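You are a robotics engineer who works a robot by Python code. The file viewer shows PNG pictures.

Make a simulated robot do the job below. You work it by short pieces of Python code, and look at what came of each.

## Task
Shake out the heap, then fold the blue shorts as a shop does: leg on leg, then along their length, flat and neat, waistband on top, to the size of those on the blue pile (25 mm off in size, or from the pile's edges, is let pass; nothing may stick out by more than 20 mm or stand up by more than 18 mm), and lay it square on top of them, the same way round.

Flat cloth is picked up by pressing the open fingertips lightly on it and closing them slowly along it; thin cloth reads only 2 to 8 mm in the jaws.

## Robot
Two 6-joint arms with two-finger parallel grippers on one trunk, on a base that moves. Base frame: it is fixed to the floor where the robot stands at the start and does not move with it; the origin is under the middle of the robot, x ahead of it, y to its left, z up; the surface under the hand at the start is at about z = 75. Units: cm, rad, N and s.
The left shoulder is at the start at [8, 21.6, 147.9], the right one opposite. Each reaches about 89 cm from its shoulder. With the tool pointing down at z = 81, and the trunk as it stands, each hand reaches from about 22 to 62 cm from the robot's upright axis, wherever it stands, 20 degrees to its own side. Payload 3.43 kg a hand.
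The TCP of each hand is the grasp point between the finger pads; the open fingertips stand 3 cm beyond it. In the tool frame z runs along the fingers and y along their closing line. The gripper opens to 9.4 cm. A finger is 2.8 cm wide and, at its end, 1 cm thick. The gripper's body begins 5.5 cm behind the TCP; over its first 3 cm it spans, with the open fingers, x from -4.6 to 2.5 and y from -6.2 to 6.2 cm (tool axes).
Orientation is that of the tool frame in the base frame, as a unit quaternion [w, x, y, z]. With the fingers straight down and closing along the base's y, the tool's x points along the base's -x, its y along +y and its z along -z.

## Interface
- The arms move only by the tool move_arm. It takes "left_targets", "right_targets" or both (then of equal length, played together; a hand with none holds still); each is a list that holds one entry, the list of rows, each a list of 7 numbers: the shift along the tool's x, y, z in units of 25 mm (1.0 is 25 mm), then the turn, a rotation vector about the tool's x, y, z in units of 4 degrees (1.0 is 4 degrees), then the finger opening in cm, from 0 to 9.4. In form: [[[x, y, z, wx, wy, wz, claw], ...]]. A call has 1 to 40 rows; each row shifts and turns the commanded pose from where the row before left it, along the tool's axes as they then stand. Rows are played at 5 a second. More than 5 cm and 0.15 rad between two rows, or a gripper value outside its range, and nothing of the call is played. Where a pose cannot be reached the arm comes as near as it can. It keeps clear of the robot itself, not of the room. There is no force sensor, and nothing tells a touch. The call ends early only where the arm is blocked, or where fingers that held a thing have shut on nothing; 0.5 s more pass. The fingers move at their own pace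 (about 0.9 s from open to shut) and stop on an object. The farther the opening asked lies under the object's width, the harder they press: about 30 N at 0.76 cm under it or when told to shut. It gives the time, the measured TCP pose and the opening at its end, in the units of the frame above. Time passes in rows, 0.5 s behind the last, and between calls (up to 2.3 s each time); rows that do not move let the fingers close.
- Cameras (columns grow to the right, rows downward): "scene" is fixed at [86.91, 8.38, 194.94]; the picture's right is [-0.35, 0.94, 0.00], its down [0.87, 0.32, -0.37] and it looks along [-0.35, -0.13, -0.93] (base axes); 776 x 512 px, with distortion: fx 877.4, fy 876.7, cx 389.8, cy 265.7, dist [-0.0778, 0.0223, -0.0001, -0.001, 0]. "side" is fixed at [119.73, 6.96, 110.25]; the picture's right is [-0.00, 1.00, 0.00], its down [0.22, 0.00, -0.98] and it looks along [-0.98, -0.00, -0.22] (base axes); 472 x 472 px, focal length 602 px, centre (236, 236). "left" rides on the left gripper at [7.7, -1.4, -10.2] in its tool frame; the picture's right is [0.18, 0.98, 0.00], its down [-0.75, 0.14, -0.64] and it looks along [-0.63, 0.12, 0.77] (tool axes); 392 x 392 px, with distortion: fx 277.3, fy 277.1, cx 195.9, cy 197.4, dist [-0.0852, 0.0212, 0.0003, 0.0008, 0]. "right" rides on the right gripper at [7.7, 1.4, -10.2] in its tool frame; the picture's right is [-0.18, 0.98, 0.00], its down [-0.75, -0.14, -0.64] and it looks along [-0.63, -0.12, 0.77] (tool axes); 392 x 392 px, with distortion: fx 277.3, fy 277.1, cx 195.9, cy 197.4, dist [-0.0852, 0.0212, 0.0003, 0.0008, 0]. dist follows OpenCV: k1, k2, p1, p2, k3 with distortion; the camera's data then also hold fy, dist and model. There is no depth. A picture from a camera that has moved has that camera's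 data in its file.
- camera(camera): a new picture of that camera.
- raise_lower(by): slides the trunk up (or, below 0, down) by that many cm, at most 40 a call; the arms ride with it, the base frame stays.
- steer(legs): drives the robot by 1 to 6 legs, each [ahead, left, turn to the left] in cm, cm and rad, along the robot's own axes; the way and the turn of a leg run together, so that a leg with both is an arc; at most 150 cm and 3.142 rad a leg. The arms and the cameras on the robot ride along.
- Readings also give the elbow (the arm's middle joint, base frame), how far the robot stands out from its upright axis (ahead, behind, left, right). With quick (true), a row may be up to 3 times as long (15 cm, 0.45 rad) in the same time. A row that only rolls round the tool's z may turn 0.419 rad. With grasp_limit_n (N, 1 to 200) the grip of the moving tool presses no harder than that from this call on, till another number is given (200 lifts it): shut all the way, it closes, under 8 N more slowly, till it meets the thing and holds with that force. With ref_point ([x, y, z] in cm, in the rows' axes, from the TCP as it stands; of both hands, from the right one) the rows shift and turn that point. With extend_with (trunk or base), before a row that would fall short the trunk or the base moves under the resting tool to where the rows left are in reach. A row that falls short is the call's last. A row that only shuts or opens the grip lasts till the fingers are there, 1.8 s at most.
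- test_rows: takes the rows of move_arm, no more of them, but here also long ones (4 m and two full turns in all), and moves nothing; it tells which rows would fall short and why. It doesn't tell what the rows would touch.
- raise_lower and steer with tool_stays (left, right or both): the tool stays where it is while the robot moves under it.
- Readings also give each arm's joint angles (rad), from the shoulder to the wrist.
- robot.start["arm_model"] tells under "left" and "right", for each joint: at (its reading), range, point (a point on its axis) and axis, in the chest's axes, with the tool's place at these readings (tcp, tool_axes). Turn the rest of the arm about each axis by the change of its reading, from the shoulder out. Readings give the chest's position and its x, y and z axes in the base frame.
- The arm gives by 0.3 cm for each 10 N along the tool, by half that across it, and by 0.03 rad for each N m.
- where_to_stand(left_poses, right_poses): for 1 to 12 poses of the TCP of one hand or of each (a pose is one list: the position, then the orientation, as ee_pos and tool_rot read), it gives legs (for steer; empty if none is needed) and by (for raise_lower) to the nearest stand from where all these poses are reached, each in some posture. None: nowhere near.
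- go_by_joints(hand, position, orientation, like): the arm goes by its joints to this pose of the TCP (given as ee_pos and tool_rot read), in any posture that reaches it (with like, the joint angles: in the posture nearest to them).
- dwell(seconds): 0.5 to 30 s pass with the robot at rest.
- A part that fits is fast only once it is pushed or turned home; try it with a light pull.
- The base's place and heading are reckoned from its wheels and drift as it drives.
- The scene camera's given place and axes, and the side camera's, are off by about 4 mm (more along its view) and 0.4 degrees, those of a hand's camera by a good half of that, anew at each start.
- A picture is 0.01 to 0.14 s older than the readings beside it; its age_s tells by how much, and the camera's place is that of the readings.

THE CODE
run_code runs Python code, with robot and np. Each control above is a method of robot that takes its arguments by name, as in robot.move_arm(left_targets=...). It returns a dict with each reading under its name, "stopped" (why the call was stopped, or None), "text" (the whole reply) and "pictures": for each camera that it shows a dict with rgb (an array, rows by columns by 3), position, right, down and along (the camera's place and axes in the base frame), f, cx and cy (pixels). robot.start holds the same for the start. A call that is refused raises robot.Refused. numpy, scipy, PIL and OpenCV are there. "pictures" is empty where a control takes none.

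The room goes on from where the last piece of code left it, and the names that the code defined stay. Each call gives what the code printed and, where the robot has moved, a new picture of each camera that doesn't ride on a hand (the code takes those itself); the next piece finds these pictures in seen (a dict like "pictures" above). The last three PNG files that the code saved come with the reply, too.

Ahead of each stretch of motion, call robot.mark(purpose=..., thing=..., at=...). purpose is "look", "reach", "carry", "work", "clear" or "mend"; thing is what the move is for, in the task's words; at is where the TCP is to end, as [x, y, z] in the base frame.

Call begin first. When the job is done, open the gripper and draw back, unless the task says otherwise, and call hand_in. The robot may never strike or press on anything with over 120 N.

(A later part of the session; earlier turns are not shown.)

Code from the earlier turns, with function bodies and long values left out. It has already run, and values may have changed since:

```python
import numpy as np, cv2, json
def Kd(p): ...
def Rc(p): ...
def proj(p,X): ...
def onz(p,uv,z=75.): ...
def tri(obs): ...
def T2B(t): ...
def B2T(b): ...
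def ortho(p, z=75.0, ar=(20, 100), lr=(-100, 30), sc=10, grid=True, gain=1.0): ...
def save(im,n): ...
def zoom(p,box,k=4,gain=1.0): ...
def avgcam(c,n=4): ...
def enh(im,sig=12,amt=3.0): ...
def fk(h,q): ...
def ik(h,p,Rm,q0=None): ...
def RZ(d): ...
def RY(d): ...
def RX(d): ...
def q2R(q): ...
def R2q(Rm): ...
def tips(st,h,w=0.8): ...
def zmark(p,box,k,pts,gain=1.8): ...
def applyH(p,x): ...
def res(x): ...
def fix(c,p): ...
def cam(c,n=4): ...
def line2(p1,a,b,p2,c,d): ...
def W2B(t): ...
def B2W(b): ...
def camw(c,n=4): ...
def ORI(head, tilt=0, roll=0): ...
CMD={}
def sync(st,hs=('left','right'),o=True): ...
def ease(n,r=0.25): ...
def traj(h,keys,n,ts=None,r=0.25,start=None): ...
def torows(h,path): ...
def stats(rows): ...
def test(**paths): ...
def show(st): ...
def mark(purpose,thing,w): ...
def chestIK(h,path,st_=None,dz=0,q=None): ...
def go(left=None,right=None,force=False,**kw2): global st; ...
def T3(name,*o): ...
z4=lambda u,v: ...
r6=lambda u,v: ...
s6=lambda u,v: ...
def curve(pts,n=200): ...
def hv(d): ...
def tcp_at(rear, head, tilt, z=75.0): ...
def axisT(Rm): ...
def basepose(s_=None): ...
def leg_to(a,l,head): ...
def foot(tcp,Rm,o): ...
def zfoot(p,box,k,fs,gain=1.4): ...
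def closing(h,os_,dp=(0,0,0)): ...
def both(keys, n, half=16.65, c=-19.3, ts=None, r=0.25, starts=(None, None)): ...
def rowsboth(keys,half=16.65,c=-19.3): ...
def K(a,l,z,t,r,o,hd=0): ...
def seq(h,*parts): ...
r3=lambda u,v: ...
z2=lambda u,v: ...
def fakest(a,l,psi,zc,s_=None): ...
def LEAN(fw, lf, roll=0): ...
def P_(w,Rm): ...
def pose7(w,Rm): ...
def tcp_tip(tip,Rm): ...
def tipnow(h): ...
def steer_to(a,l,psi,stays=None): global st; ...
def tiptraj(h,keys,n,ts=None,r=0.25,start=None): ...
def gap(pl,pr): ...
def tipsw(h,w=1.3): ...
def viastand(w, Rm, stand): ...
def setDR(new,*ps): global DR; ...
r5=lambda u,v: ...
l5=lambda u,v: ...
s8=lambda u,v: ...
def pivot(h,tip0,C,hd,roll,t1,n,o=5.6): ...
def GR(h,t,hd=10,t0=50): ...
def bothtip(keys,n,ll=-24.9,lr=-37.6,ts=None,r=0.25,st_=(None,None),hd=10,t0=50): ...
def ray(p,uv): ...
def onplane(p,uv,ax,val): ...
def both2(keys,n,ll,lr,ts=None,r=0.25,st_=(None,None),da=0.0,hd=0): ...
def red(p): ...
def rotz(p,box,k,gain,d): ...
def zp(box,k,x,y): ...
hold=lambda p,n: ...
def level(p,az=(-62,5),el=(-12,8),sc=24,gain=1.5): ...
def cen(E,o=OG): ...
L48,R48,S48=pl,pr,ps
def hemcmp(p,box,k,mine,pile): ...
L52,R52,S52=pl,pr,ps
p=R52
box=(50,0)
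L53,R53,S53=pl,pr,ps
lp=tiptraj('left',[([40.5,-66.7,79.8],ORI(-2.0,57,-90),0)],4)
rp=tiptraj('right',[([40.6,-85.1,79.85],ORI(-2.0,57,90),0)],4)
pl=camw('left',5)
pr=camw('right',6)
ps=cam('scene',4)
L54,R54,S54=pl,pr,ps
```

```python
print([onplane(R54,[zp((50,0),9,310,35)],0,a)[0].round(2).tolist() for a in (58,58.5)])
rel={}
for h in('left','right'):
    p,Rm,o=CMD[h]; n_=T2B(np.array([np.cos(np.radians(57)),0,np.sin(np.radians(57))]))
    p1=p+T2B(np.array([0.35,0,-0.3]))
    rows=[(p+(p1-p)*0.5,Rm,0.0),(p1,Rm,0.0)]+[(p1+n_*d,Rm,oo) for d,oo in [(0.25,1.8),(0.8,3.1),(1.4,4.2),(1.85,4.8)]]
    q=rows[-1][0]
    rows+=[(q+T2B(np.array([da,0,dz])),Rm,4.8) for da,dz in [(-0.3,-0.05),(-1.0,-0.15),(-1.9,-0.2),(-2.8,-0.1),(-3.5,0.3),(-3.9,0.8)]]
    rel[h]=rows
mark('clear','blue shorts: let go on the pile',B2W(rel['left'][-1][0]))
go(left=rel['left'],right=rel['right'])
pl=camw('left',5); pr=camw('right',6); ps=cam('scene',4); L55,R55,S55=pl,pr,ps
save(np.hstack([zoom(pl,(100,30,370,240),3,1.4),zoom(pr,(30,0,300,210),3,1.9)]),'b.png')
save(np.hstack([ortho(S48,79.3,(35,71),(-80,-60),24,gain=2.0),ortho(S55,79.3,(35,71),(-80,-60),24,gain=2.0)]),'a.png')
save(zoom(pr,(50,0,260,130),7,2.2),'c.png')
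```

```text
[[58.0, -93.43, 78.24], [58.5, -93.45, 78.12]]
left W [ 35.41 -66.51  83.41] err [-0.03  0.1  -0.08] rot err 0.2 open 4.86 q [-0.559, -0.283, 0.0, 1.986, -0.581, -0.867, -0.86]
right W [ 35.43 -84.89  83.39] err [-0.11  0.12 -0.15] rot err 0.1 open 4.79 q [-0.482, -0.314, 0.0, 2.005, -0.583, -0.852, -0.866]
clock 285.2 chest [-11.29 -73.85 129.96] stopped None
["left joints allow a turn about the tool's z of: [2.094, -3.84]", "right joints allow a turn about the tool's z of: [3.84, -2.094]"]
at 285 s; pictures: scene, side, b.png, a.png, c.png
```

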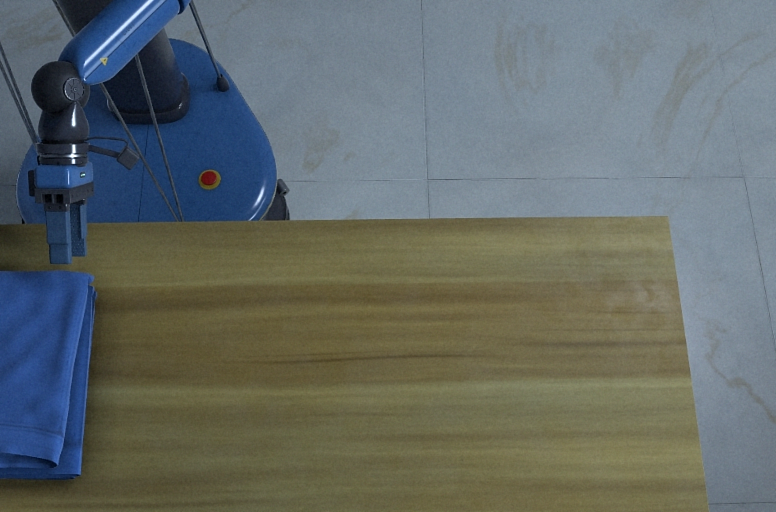

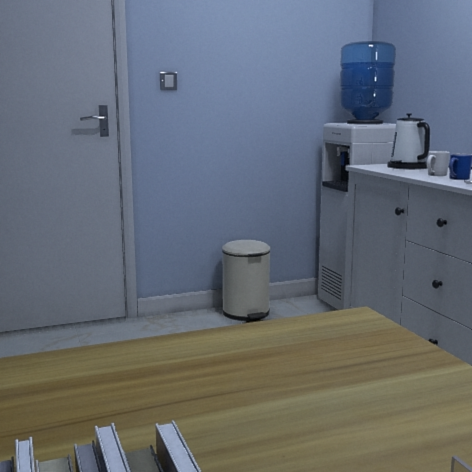

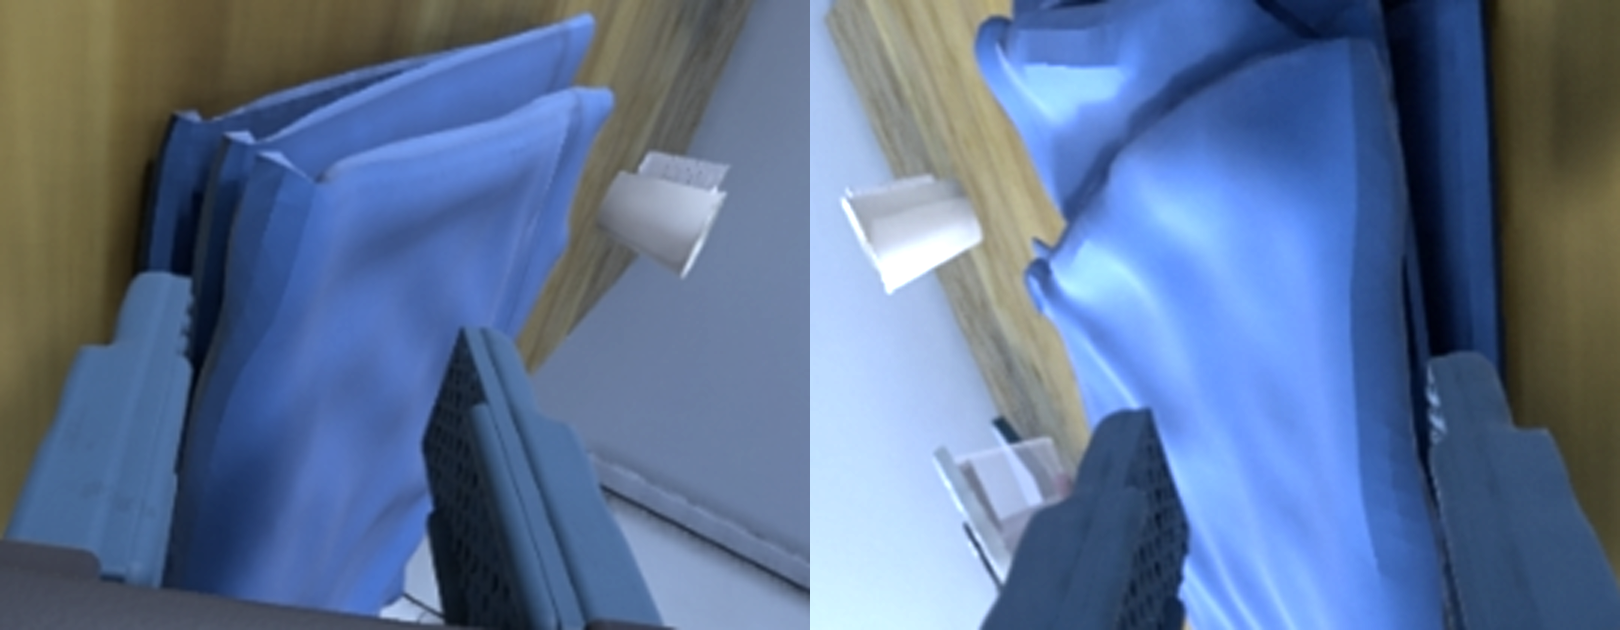

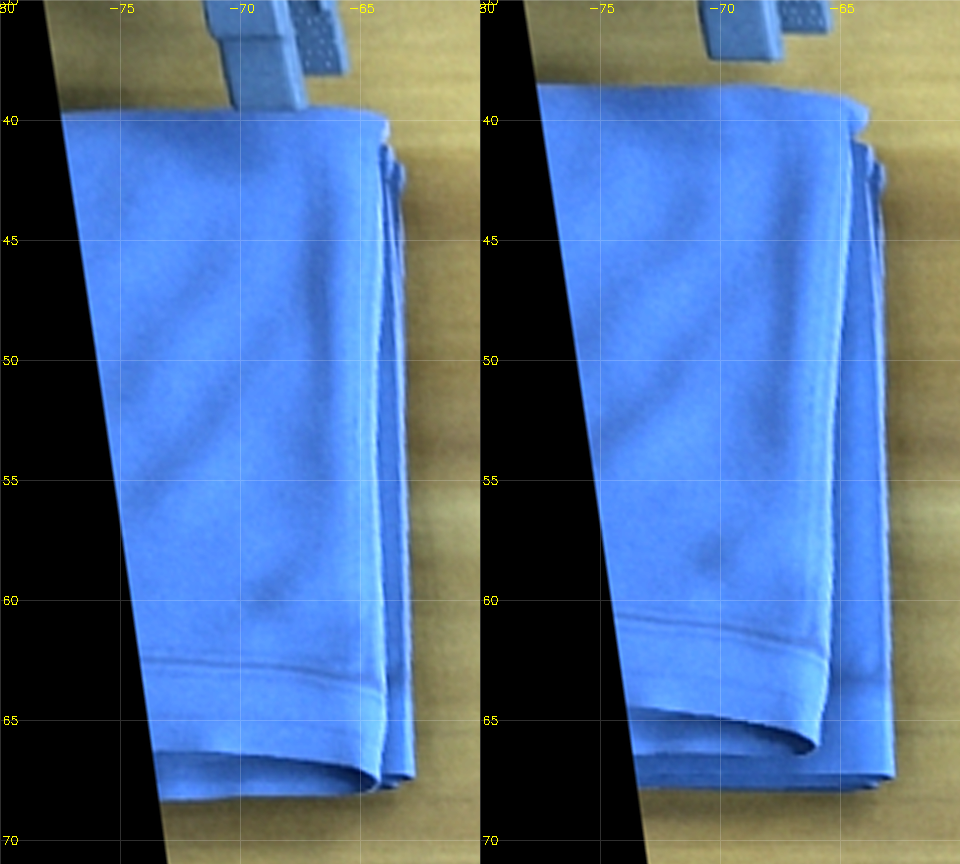

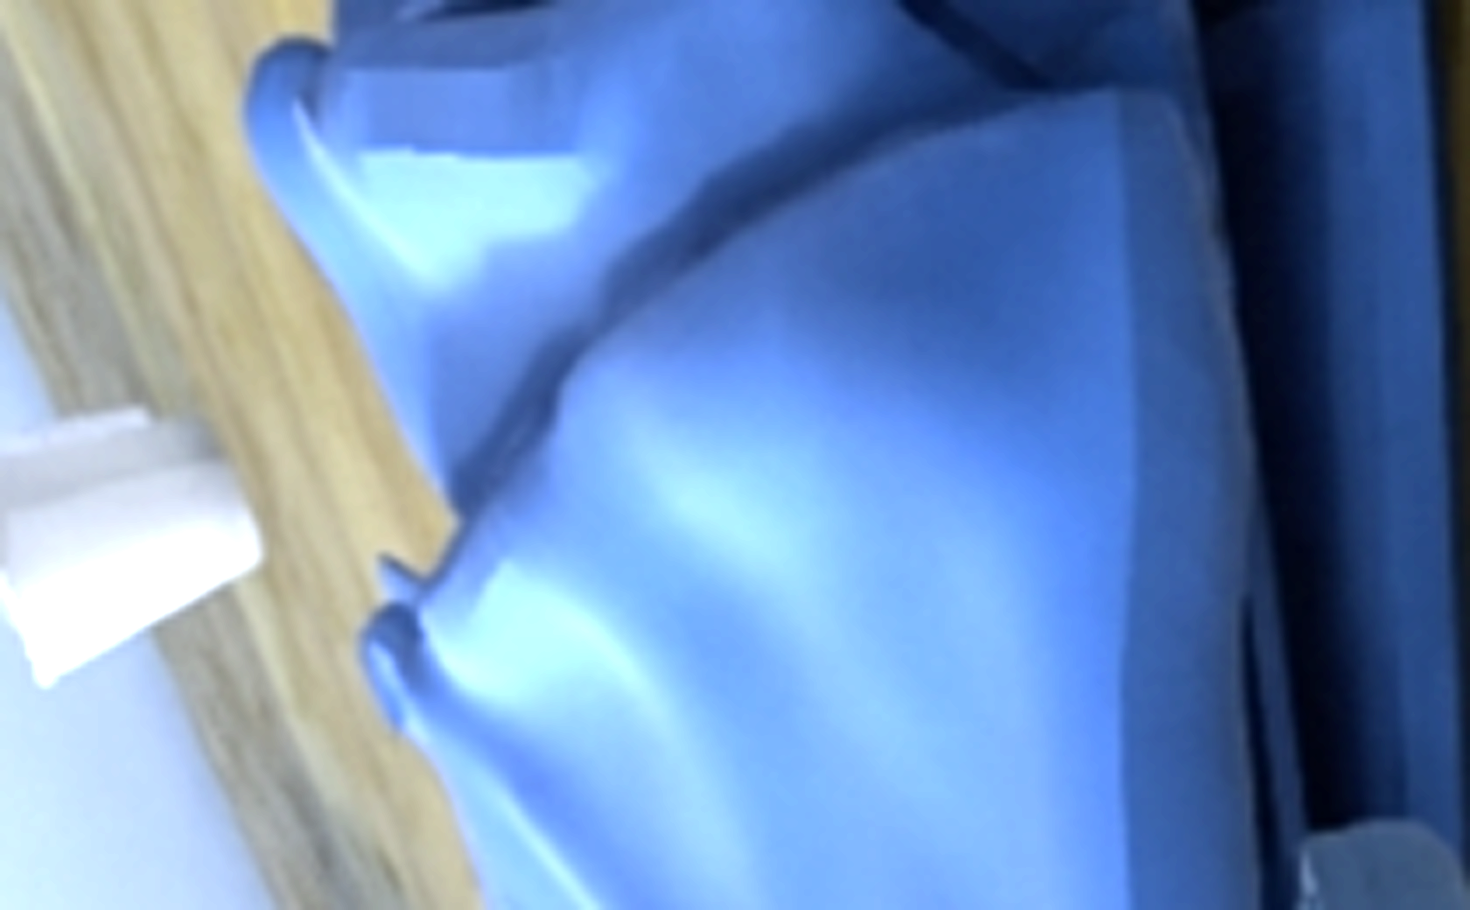

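```python
HD=-66; TG=46
hv_=np.array([np.cos(np.radians(HD)),np.sin(np.radians(HD)),0]); nS=hv_*np.cos(np.radians(TG))+np.array([0,0,np.sin(np.radians(TG))])
RS=ORI(HD,TG,-90); OG=4.5
cs=lambda E: list(np.array(E,float)+nS*OG/2)
Eend=np.array([62.0,-66.8,78.85]); E0=Eend-4.2*hv_; E0[2]=78.7
lp=tiptraj('left',[([39,-63.5,87],ORI(-10,54,-90),OG),([51,-60.5,87],ORI(-42,48,-90),OG),(cs(E0-0.8*hv_+[0,0,2.2]),RS,OG),(cs(E0),RS,OG)],18,ts=[.18,.52,.87,1])
rp=tiptraj('right',[([39,-86,87],ORI(-1,50,90),5.5),([50,-89,91],ORI(0,14,90),7.5)],13)
rp+=hold(rp,5)
l2=tiptraj('left',[(cs(Eend-1.0*hv_+[0,0,-0.15]),RS,OG),(cs(Eend),RS,OG)],7,start=lp[-1])
print(chestIK('left',lp+l2)[[0,5,10,15,17,-1]],chestIK('right',rp)[[0,5,-1]])
test(left=lp,right=rp)
```

```text
[[-0.53 -0.29  2.02 -0.53 -0.88 -0.93  0.  ]
 [-0.11 -0.19  2.12  0.22 -1.05 -1.84  0.  ]
 [ 0.1   0.35  1.5   0.67 -1.35 -2.52  0.  ]
 [ 0.07  0.7   0.77  0.79 -1.24 -2.97  0.  ]
 [ 0.06  0.71  0.71  0.8  -1.21 -3.    0.  ]
 [-0.01  0.81  0.54  0.82 -1.11 -3.    0.19]] [[-0.46 -0.3   2.05 -0.52 -0.9  -0.94  0.  ]
 [-0.29 -0.05  2.18 -0.19 -1.47 -1.32  0.  ]
 [-0.14  0.47  1.69 -0.03 -1.92 -1.45  0.  ]]
left_targets 18 (np.float64(3.25), np.float64(0.114))
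right_targets 18 (np.float64(2.03), np.float64(0.076))
every row is in reach
at 285 s; pictures: scene, side
```

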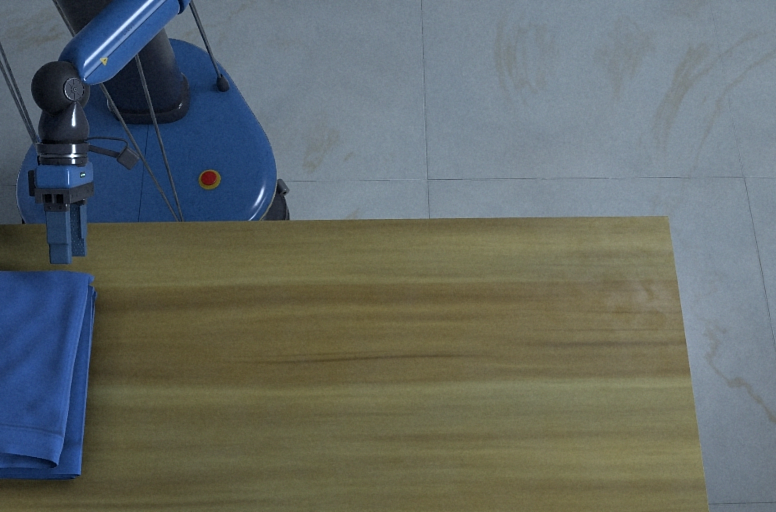

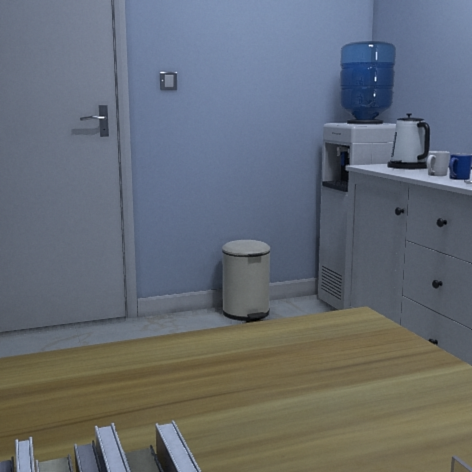

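```python
RS=ORI(HD,TG,90)
lp=tiptraj('left',[([39.5,-64.5,87],ORI(-8,50,-68),OG),([50,-61,88.5],ORI(-38,42,12),OG),(cs(E0-0.8*hv_+[0,0,2.4]),ORI(HD+2,TG,85),OG),(cs(E0),RS,OG)],24,ts=[.16,.53,.89,1])
rp=tiptraj('right',[([39,-86,87],ORI(-1,50,90),5.5),([50,-89,91],ORI(0,15,90),7.5)],14)
rp+=hold(rp,10)
l2=tiptraj('left',[(cs(Eend-1.0*hv_+[0,0,-0.15]),RS,OG),(cs(Eend),RS,OG)],7,start=lp[-1])
print(chestIK('left',lp+l2)[[0,5,10,15,20,23,-1]]); print(stats(torows('left',lp)))
print('cam z min',min(B2W(q+Rm@np.array([7.7,-1.4,-10.2]))[2] for q,Rm,o in lp+l2))
mark('mend','blue shorts: draw the waistband square with the pile',B2W(l2[-1][0]))
go(left=lp,right=rp)
pl=camw('left',5); pr=camw('right',6); ps=cam('scene',4); L56,R56,S56=pl,pr,ps
save(np.hstack([zoom(pl,(0,0,392,392),2,1.3),zoom(pr,(0,0,392,392),2,1.6)]),'b.png')
save(ortho(pr,78.5,(35,71),(-98,-70),26,gain=1.7),'c.png')
```

```text
[[-0.55 -0.28  2.01 -0.54 -0.89 -0.87  0.  ]
 [-0.33 -0.19  2.17 -0.13 -1.15 -0.92  0.  ]
 [-0.03  0.11  1.95  0.32 -1.42 -0.55  0.  ]
 [ 0.05  0.43  1.43  0.57 -1.43 -0.06  0.  ]
 [ 0.07  0.67  0.83  0.78 -1.26  0.17  0.  ]
 [ 0.06  0.71  0.71  0.8  -1.21  0.14  0.  ]
 [-0.    0.82  0.5   0.83 -1.1   0.12  0.  ]]
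(np.float64(2.22), np.float64(0.152))
cam z min 88.45748561079701
Traceback (most recent call last):
  File "code140", line 10, in <module>
    go(left=lp,right=rp)
    ~~^^^^^^^^^^^^^^^^^^
  File "code12", line 12, in go
    st=robot.move_arm(**kw,**kw2)
Refused: row 7 steps farther than a row can; nothing moved
at 285 s; pictures: scene, side
```

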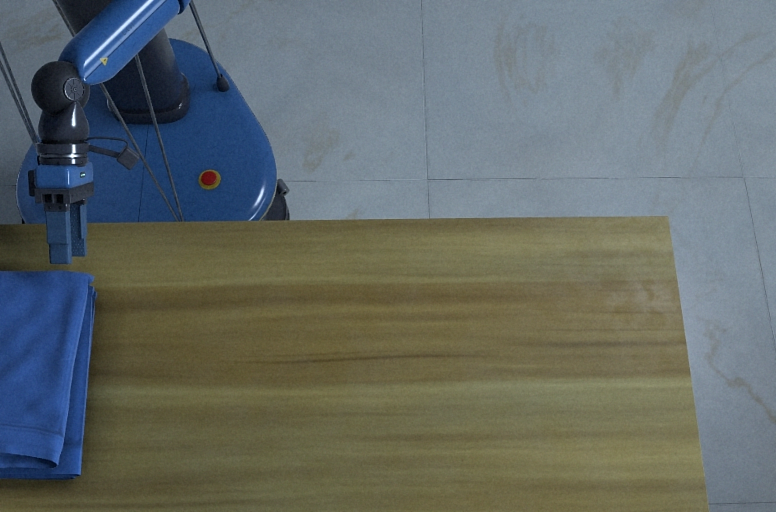

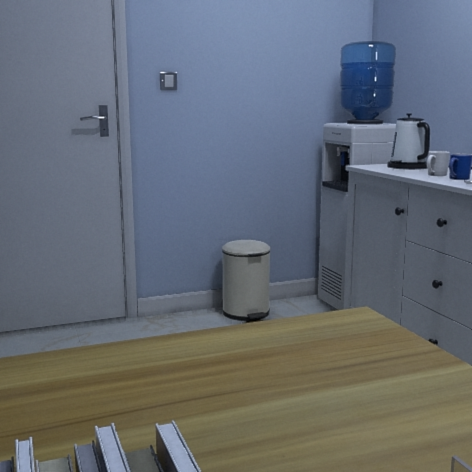

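```python
lp=tiptraj('left',[([39.0,-64.5,87],ORI(-8,50,-68),OG),([50,-61,88.5],ORI(-38,42,12),OG),(cs(E0-0.8*hv_+[0,0,2.4]),ORI(HD+2,TG,85),OG),(cs(E0),RS,OG)],26,ts=[.16,.53,.89,1])
rp=tiptraj('right',[([39,-86,87],ORI(-1,50,90),5.5),([50,-89,91],ORI(0,15,90),7.5)],14)
rp+=hold(rp,12)
print(stats(torows('left',lp)))
go(left=lp,right=rp)
pl=camw('left',5); pr=camw('right',6); ps=cam('scene',4); L56,R56,S56=pl,pr,ps
save(np.hstack([zoom(pl,(0,0,392,392),2,1.3),zoom(pr,(0,0,392,392),2,1.6)]),'b.png')
save(ortho(pr,78.5,(35,71),(-98,-70),26,gain=1.7),'c.png')
```

```text
(np.float64(2.04), np.float64(0.14))
left W [ 60.06 -62.45  82.3 ] err [ 0.01 -0.03 -0.1 ] rot err 0.1 open 4.56 q [0.063, 0.714, 0.0, 0.707, 0.806, -1.208, 0.141]
right W [ 49.19 -88.86  93.77] err [-0.03  0.14 -0.13] rot err 0.3 open 7.56 q [-0.145, 0.454, 0.0, 1.705, -0.045, -1.901, -1.45]
clock 290.8 chest [-11.26 -73.86 129.96] stopped None
["left joints allow a turn about the tool's z of: [3.142, -2.793]", "right joints allow a turn about the tool's z of: [4.363, -1.396]"]
at 291 s; pictures: scene, side, b.png, c.png
```

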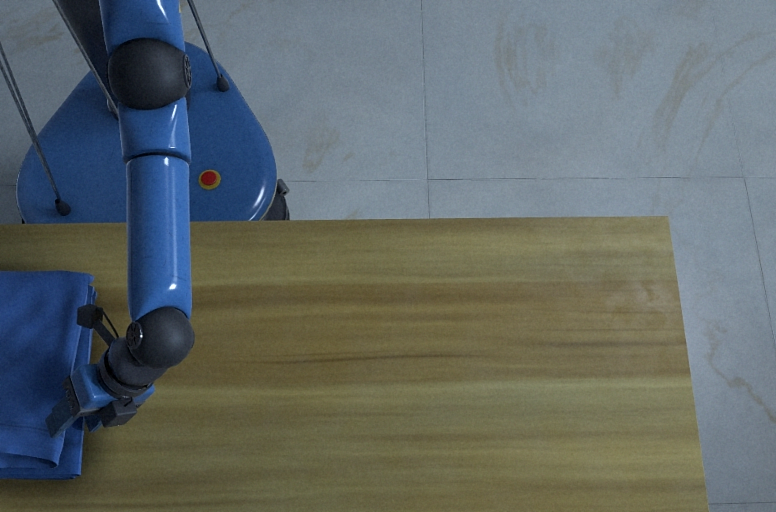

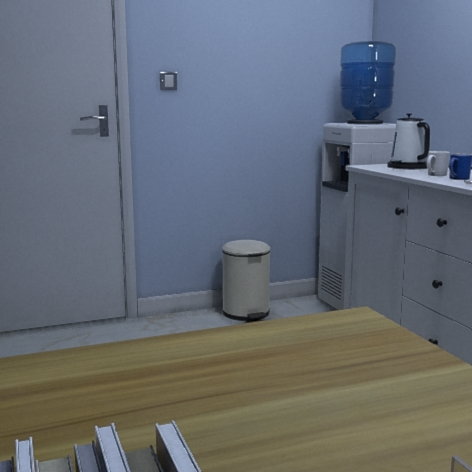

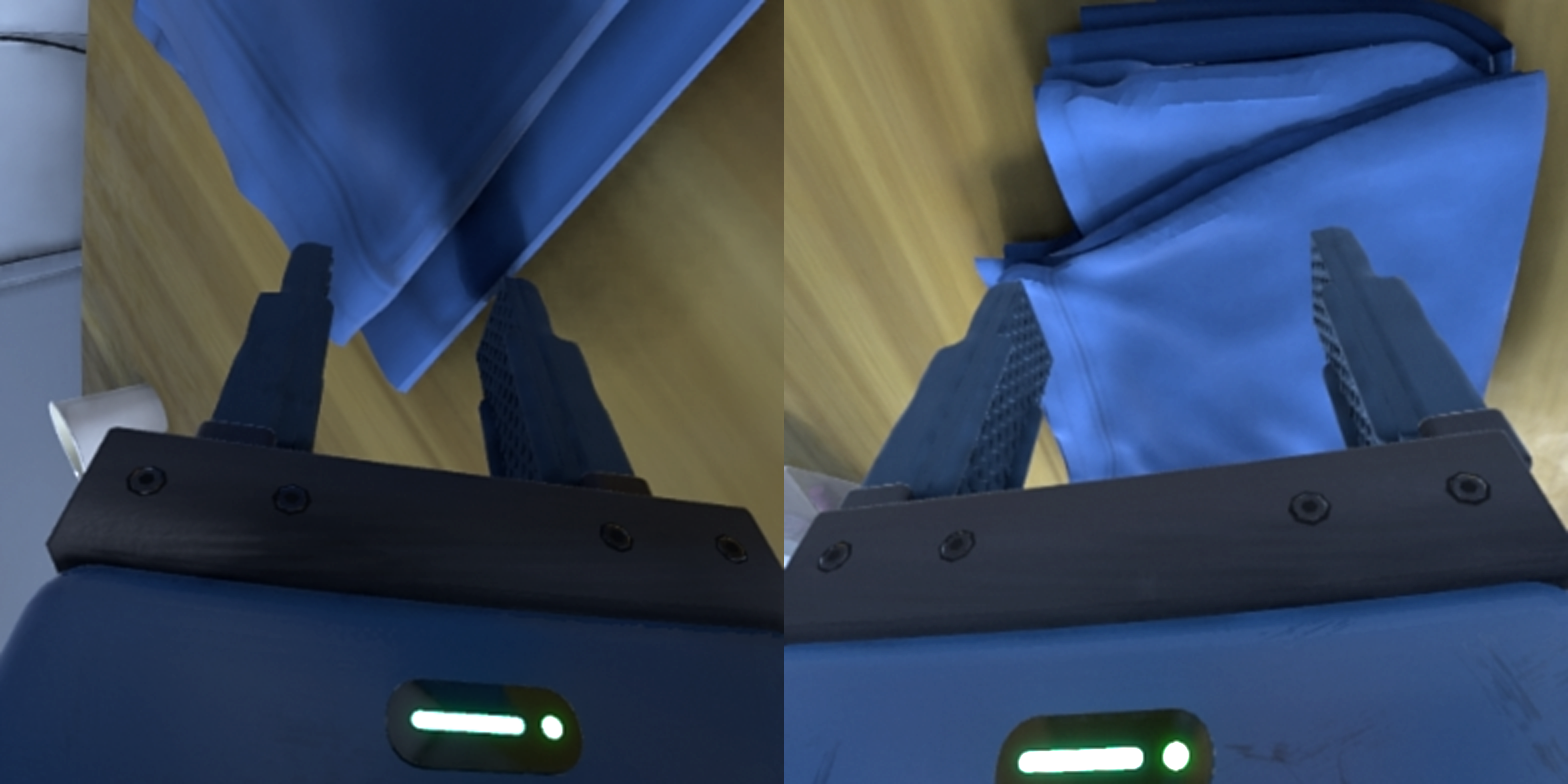

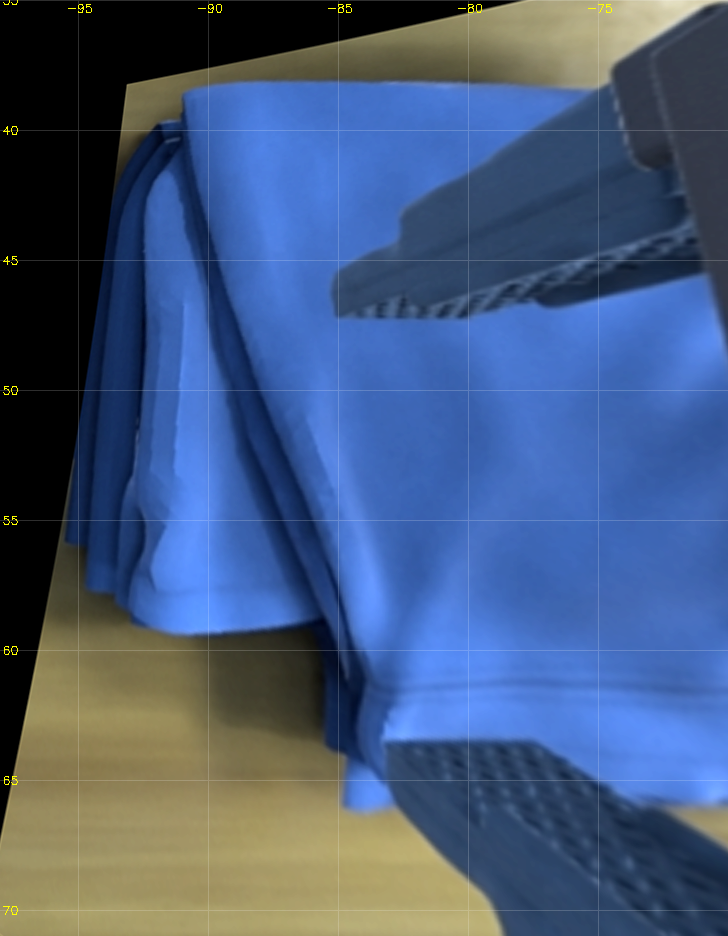

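```python
l2=tiptraj('left',[(cs(Eend-3.0*hv_+[0,0,-0.07]),RS,OG),(cs(Eend-1.0*hv_+[0,0,-0.07]),RS,OG),(cs(Eend+[0,0,0.1]),RS,OG)],7)
go(left=l2)
pl=camw('left',5); pr=camw('right',4); ps=cam('scene',4); L57,R57,S57=pl,pr,ps
save(np.hstack([zoom(pl,(60,20,330,240),3,1.9),zoom(ps,(0,400,110,510),6,2.0)]),'b.png')
```

```text
left W [ 61.78 -66.27  82.65] err [ 0.02 -0.01 -0.  ] rot err 0.2 open 4.52 q [-0.005, 0.815, 0.0, 0.524, 0.822, -1.103, 0.126]
right W [ 49.16 -88.88  93.78] err [-0.06  0.12 -0.12] rot err 0.3 open 7.56 q [-0.145, 0.454, 0.0, 1.705, -0.045, -1.901, -1.45]
clock 292.6 chest [-11.29 -73.87 129.96] stopped None
["left joints allow a turn about the tool's z of: [3.142, -2.793]"]
at 293 s; pictures: scene, side, b.png
```

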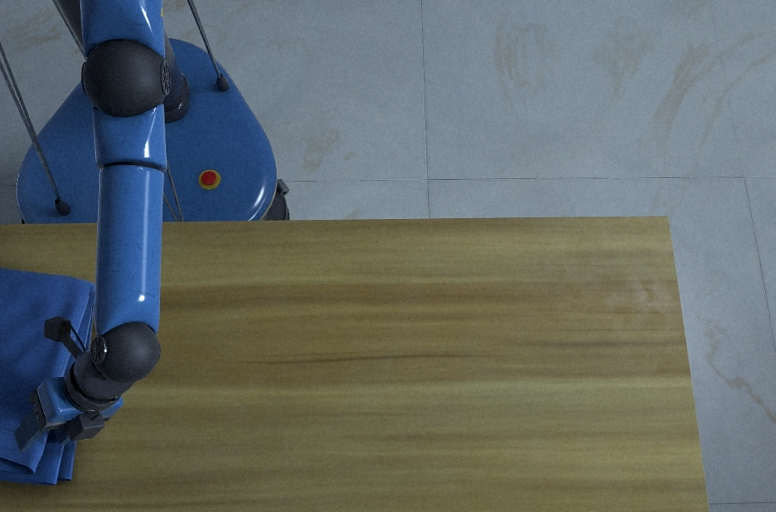

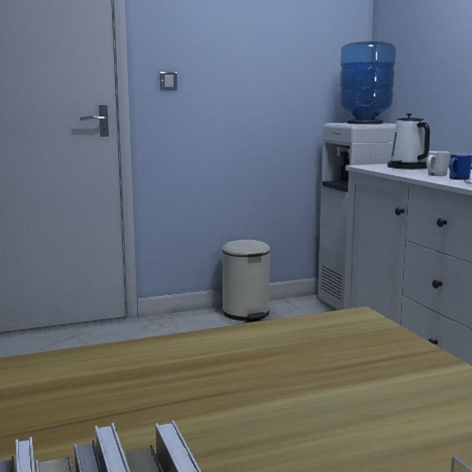

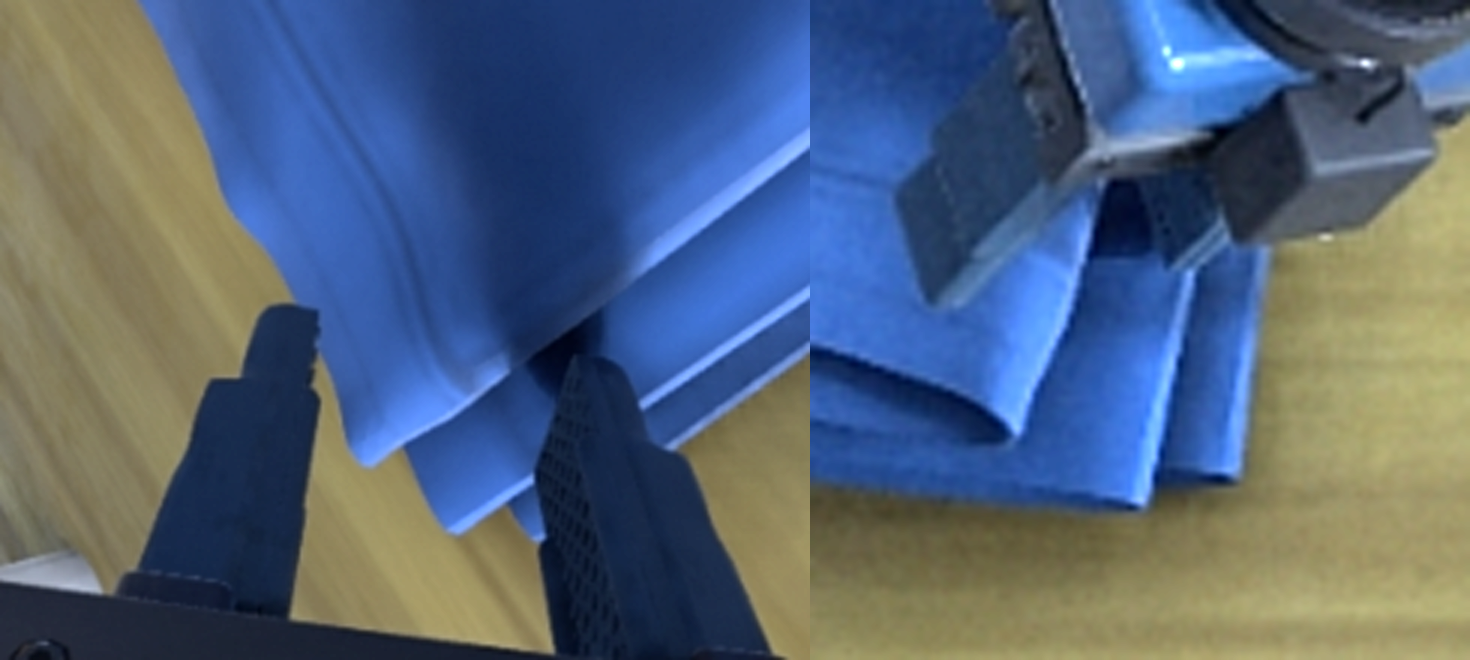

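```python
ps=cam('scene',8); pr=camw('right',8); S57,R57=ps,pr
save(np.hstack([ortho(S55,76.5,(33,72),(-80,-58),22,gain=2.0),ortho(S57,76.5,(33,72),(-80,-58),22,gain=2.0)]),'a.png')
save(np.hstack([ortho(R56,76.5,(33,72),(-100,-72),22,gain=1.9),ortho(R57,76.5,(33,72),(-100,-72),22,gain=1.9)]),'b.png')
save(np.hstack([zoom(R56,(60,0,392,220),3,1.8)]),'c0.png')
save(np.vstack([zoom(R56,(60,0,392,170),4,1.9),zoom(R57,(60,0,392,170),4,1.9)]),'c.png')
```

```text
at 293 s; pictures: b.png, c0.png, c.png
```

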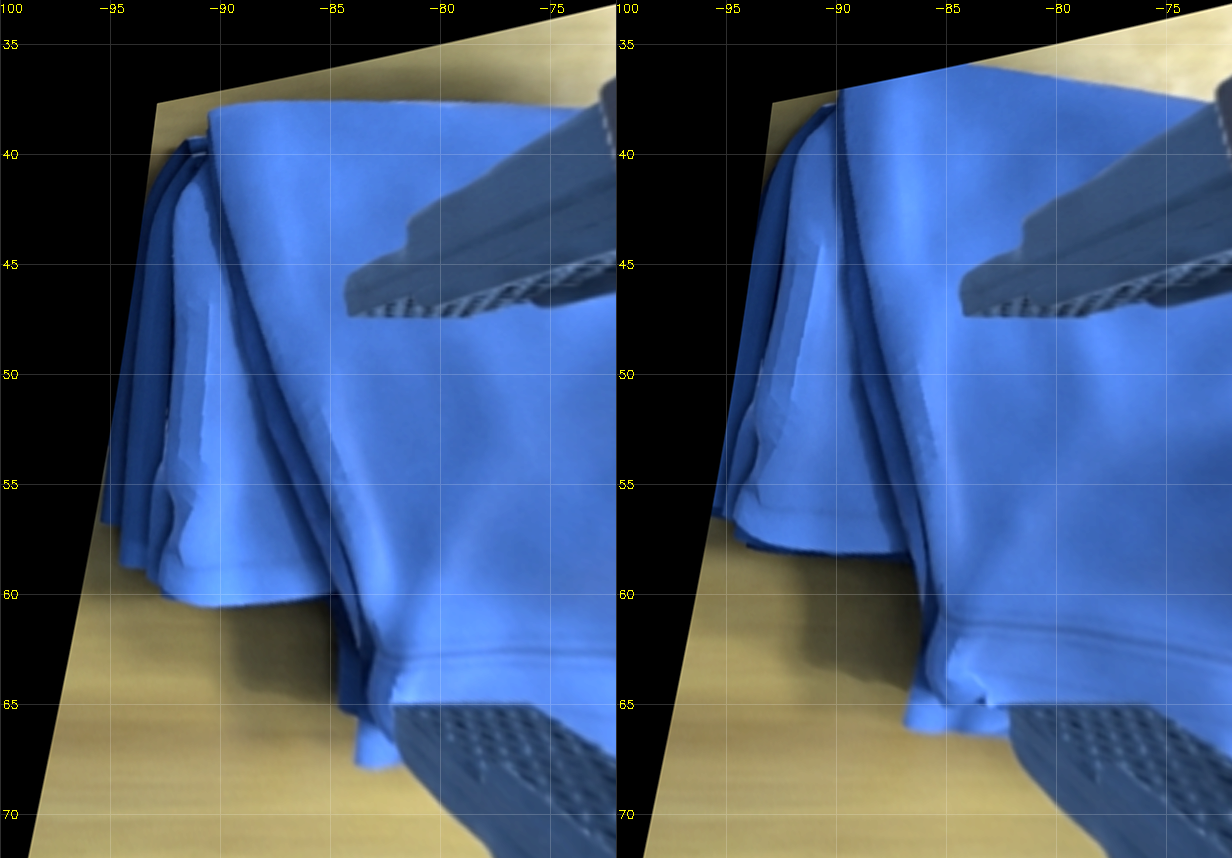

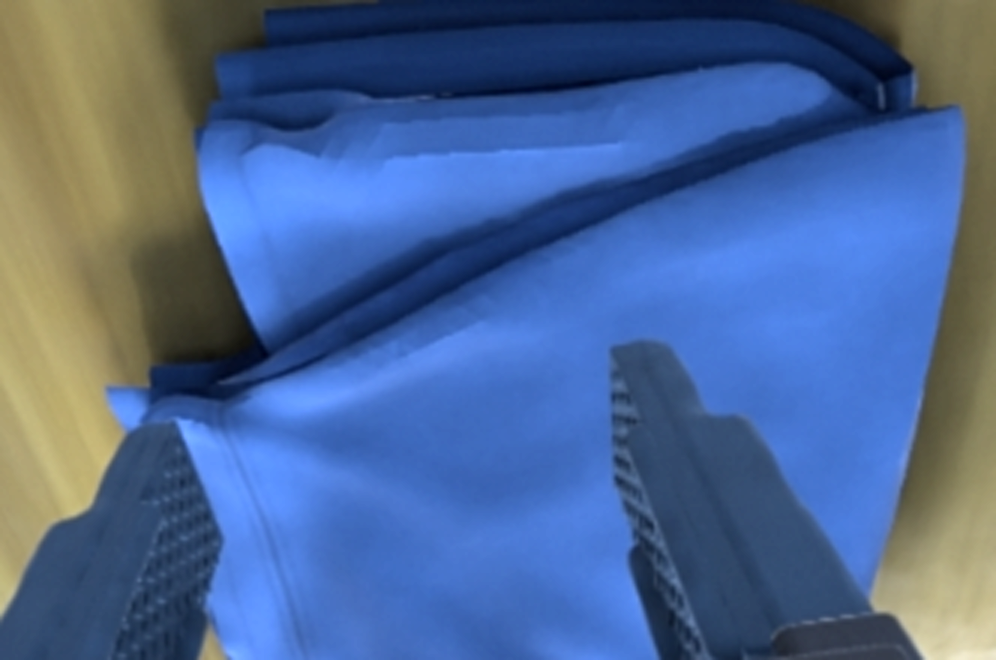

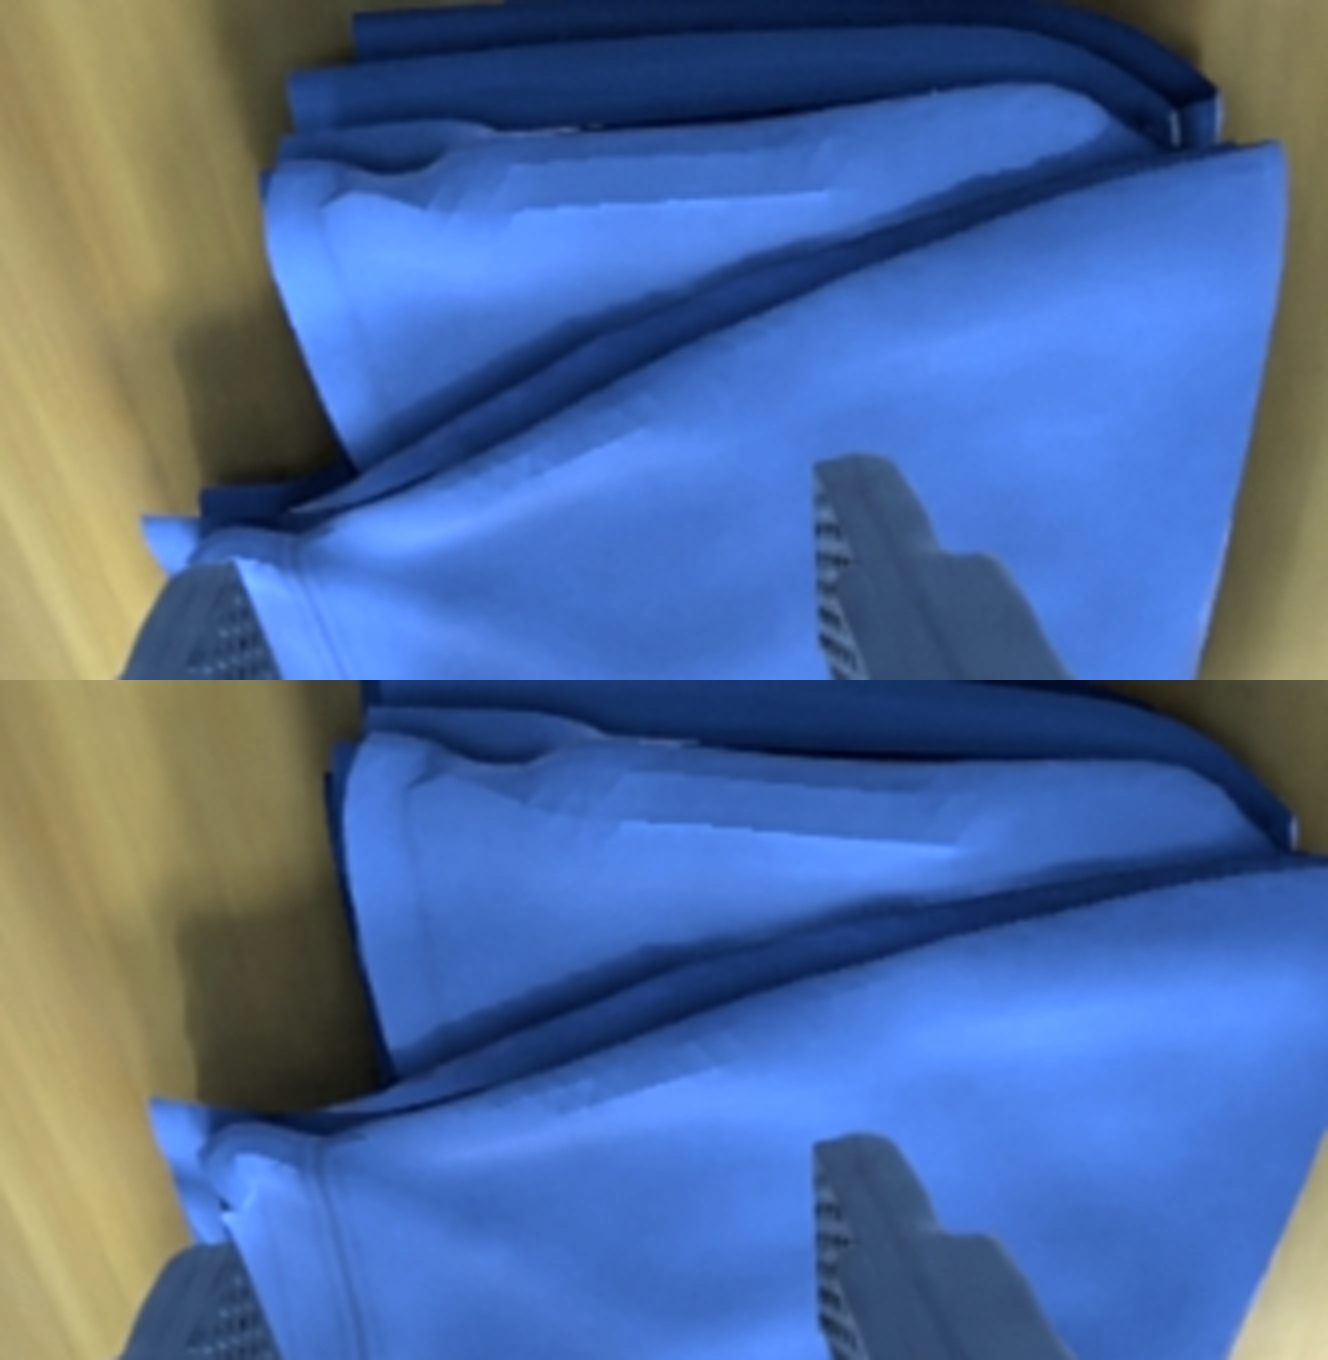

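```python
save(np.hstack([ortho(S55,76.5,(33,72),(-80,-58),22,gain=2.0),ortho(S57,76.5,(33,72),(-80,-58),22,gain=2.0)]),'a.png')
save(np.hstack([zoom(S55,(0,440,100,500),8,2.2),zoom(S57,(0,440,100,500),8,2.2)]),'b.png')
save(np.hstack([zoom(S55,(40,260,110,320),11,2.2),zoom(S57,(40,260,110,320),11,2.2)]),'c.png')
```

```text
at 293 s; pictures: a.png, b.png, c.png
```

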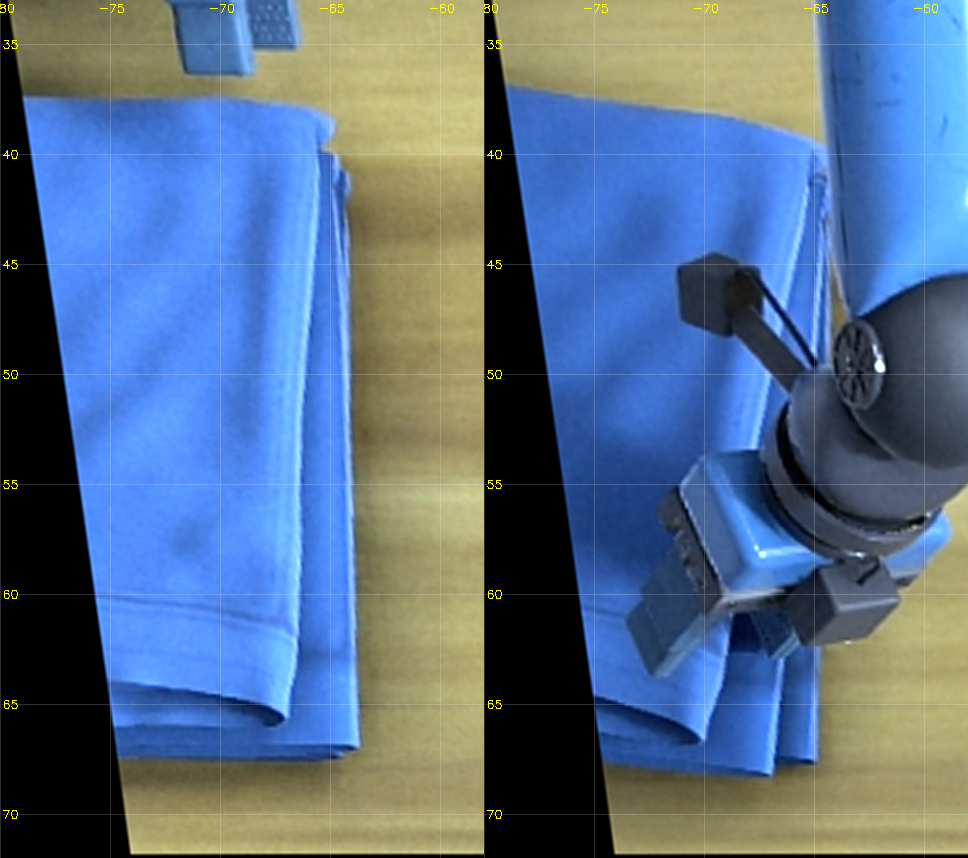

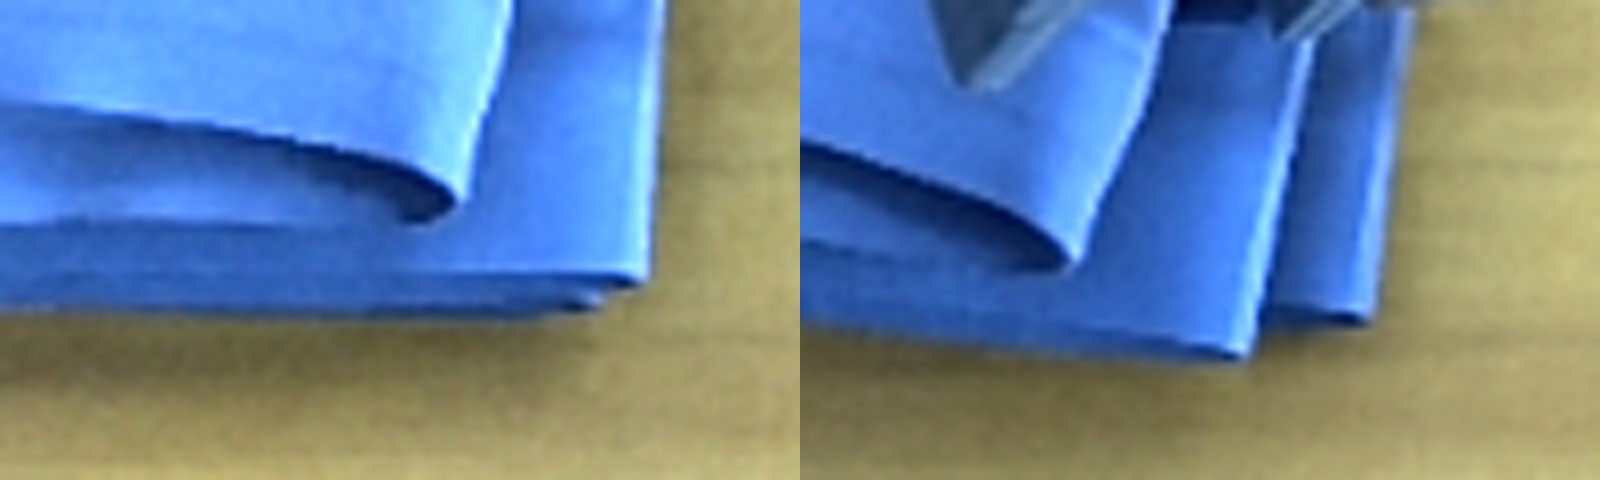

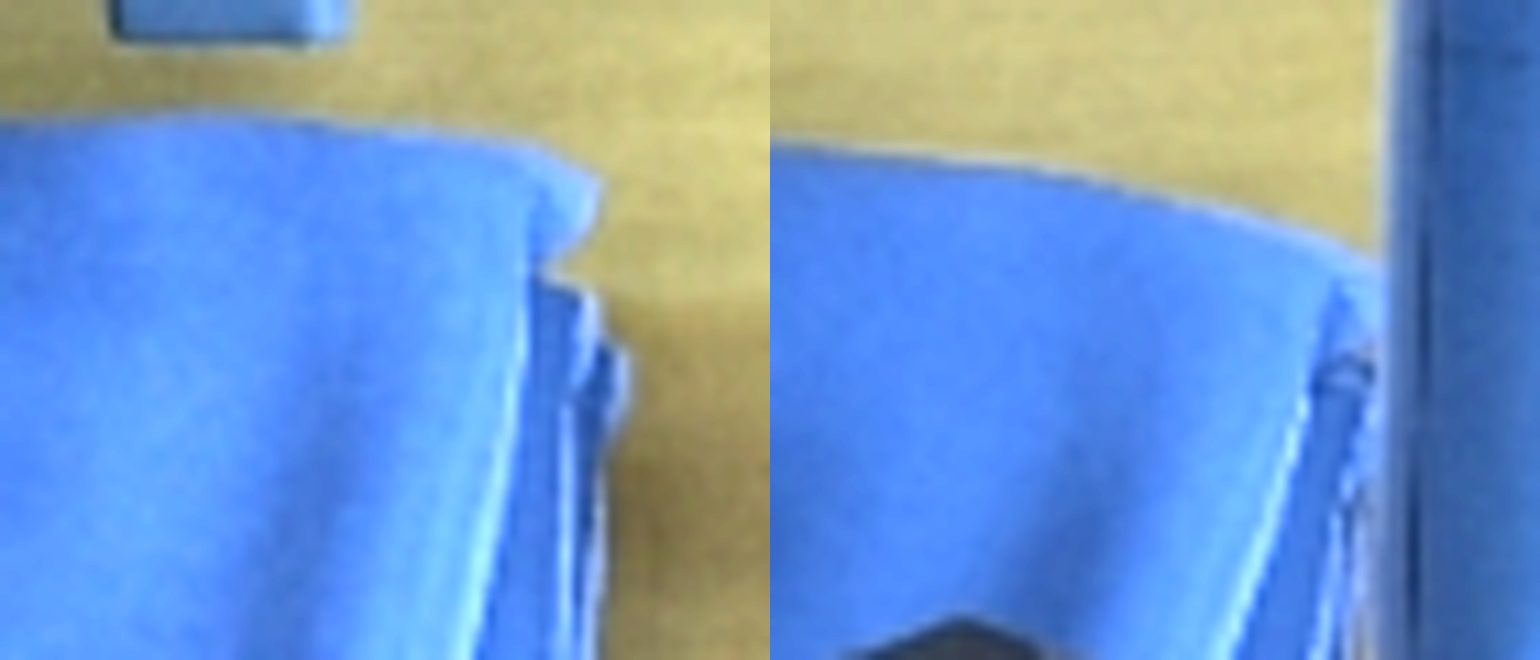

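```python
print('far-left top now',onplane(S57,[[56.2,484.3]],2,77.0),'lower',onplane(S57,[[71.5,479.8]],2,75.45),'lower before',onplane(S55,[[75.3,477.3]],2,75.45),'top before',onplane(S55,[[80.9,474.8]],2,77.0))
print('near right top now',onplane(R57,[zp((60,0),4,1292,817-680)],2,77.2),'before',onplane(R56,[zp((60,0),4,1176,112)],2,77.2))
YP=ORI(0,0,90-6)
rp=tiptraj('right',[([51.8,-95.5,86],ORI(0,7,87),2.5),([52.6,-98.8,80],YP,0.6),([52.6,-98.8,77.25],YP,0.6)],11,ts=[.42,.8,1])
print(chestIK('right',rp)[[0,5,-1]],stats(torows('right',rp)))
mark('mend','blue pile: push the top pair back square',[55.8,-96.1,80.25])
go(right=rp)
pr=camw('right',6); R58=pr
save(zoom(pr,(0,0,392,260),3,1.9),'a.png')
save(ortho(pr,76.7,(40,68),(-104,-84),34,gain=1.9),'b.png')
```

```text
far-left top now [[ 68.31 -66.64  77.  ]] lower [[ 67.51 -65.18  75.45]] lower before [[ 67.17 -64.7   75.45]] top before [[ 67.07 -63.44  77.  ]]
near right top now [[ 38.01 -90.78  77.2 ]] before [[ 40.14 -91.4   77.2 ]]
[[-0.12  0.46  1.68 -0.03 -1.9  -1.46  0.  ]
 [ 0.03  0.56  1.32  0.   -1.8  -1.53  0.  ]
 [ 0.06  0.62  1.   -0.   -1.62 -1.53  0.  ]] (np.float64(2.2), np.float64(0.04))
left W [ 61.77 -66.25  82.64] err [ 0.02  0.   -0.01] rot err 0.1 open 4.52 q [-0.003, 0.817, 0.0, 0.52, 0.826, -1.103, 0.126]
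right W [ 52.57 -98.72  80.14] err [-0.03  0.08 -0.11] rot err 0.2 open 0.68 q [0.056, 0.621, 0.0, 1.005, 0.0, -1.625, -1.525]
clock 295.1 chest [-11.27 -73.86 129.96] stopped None
["right joints allow a turn about the tool's z of: [4.538, -1.396]"]
at 295 s; pictures: scene, side, a.png, b.png
```

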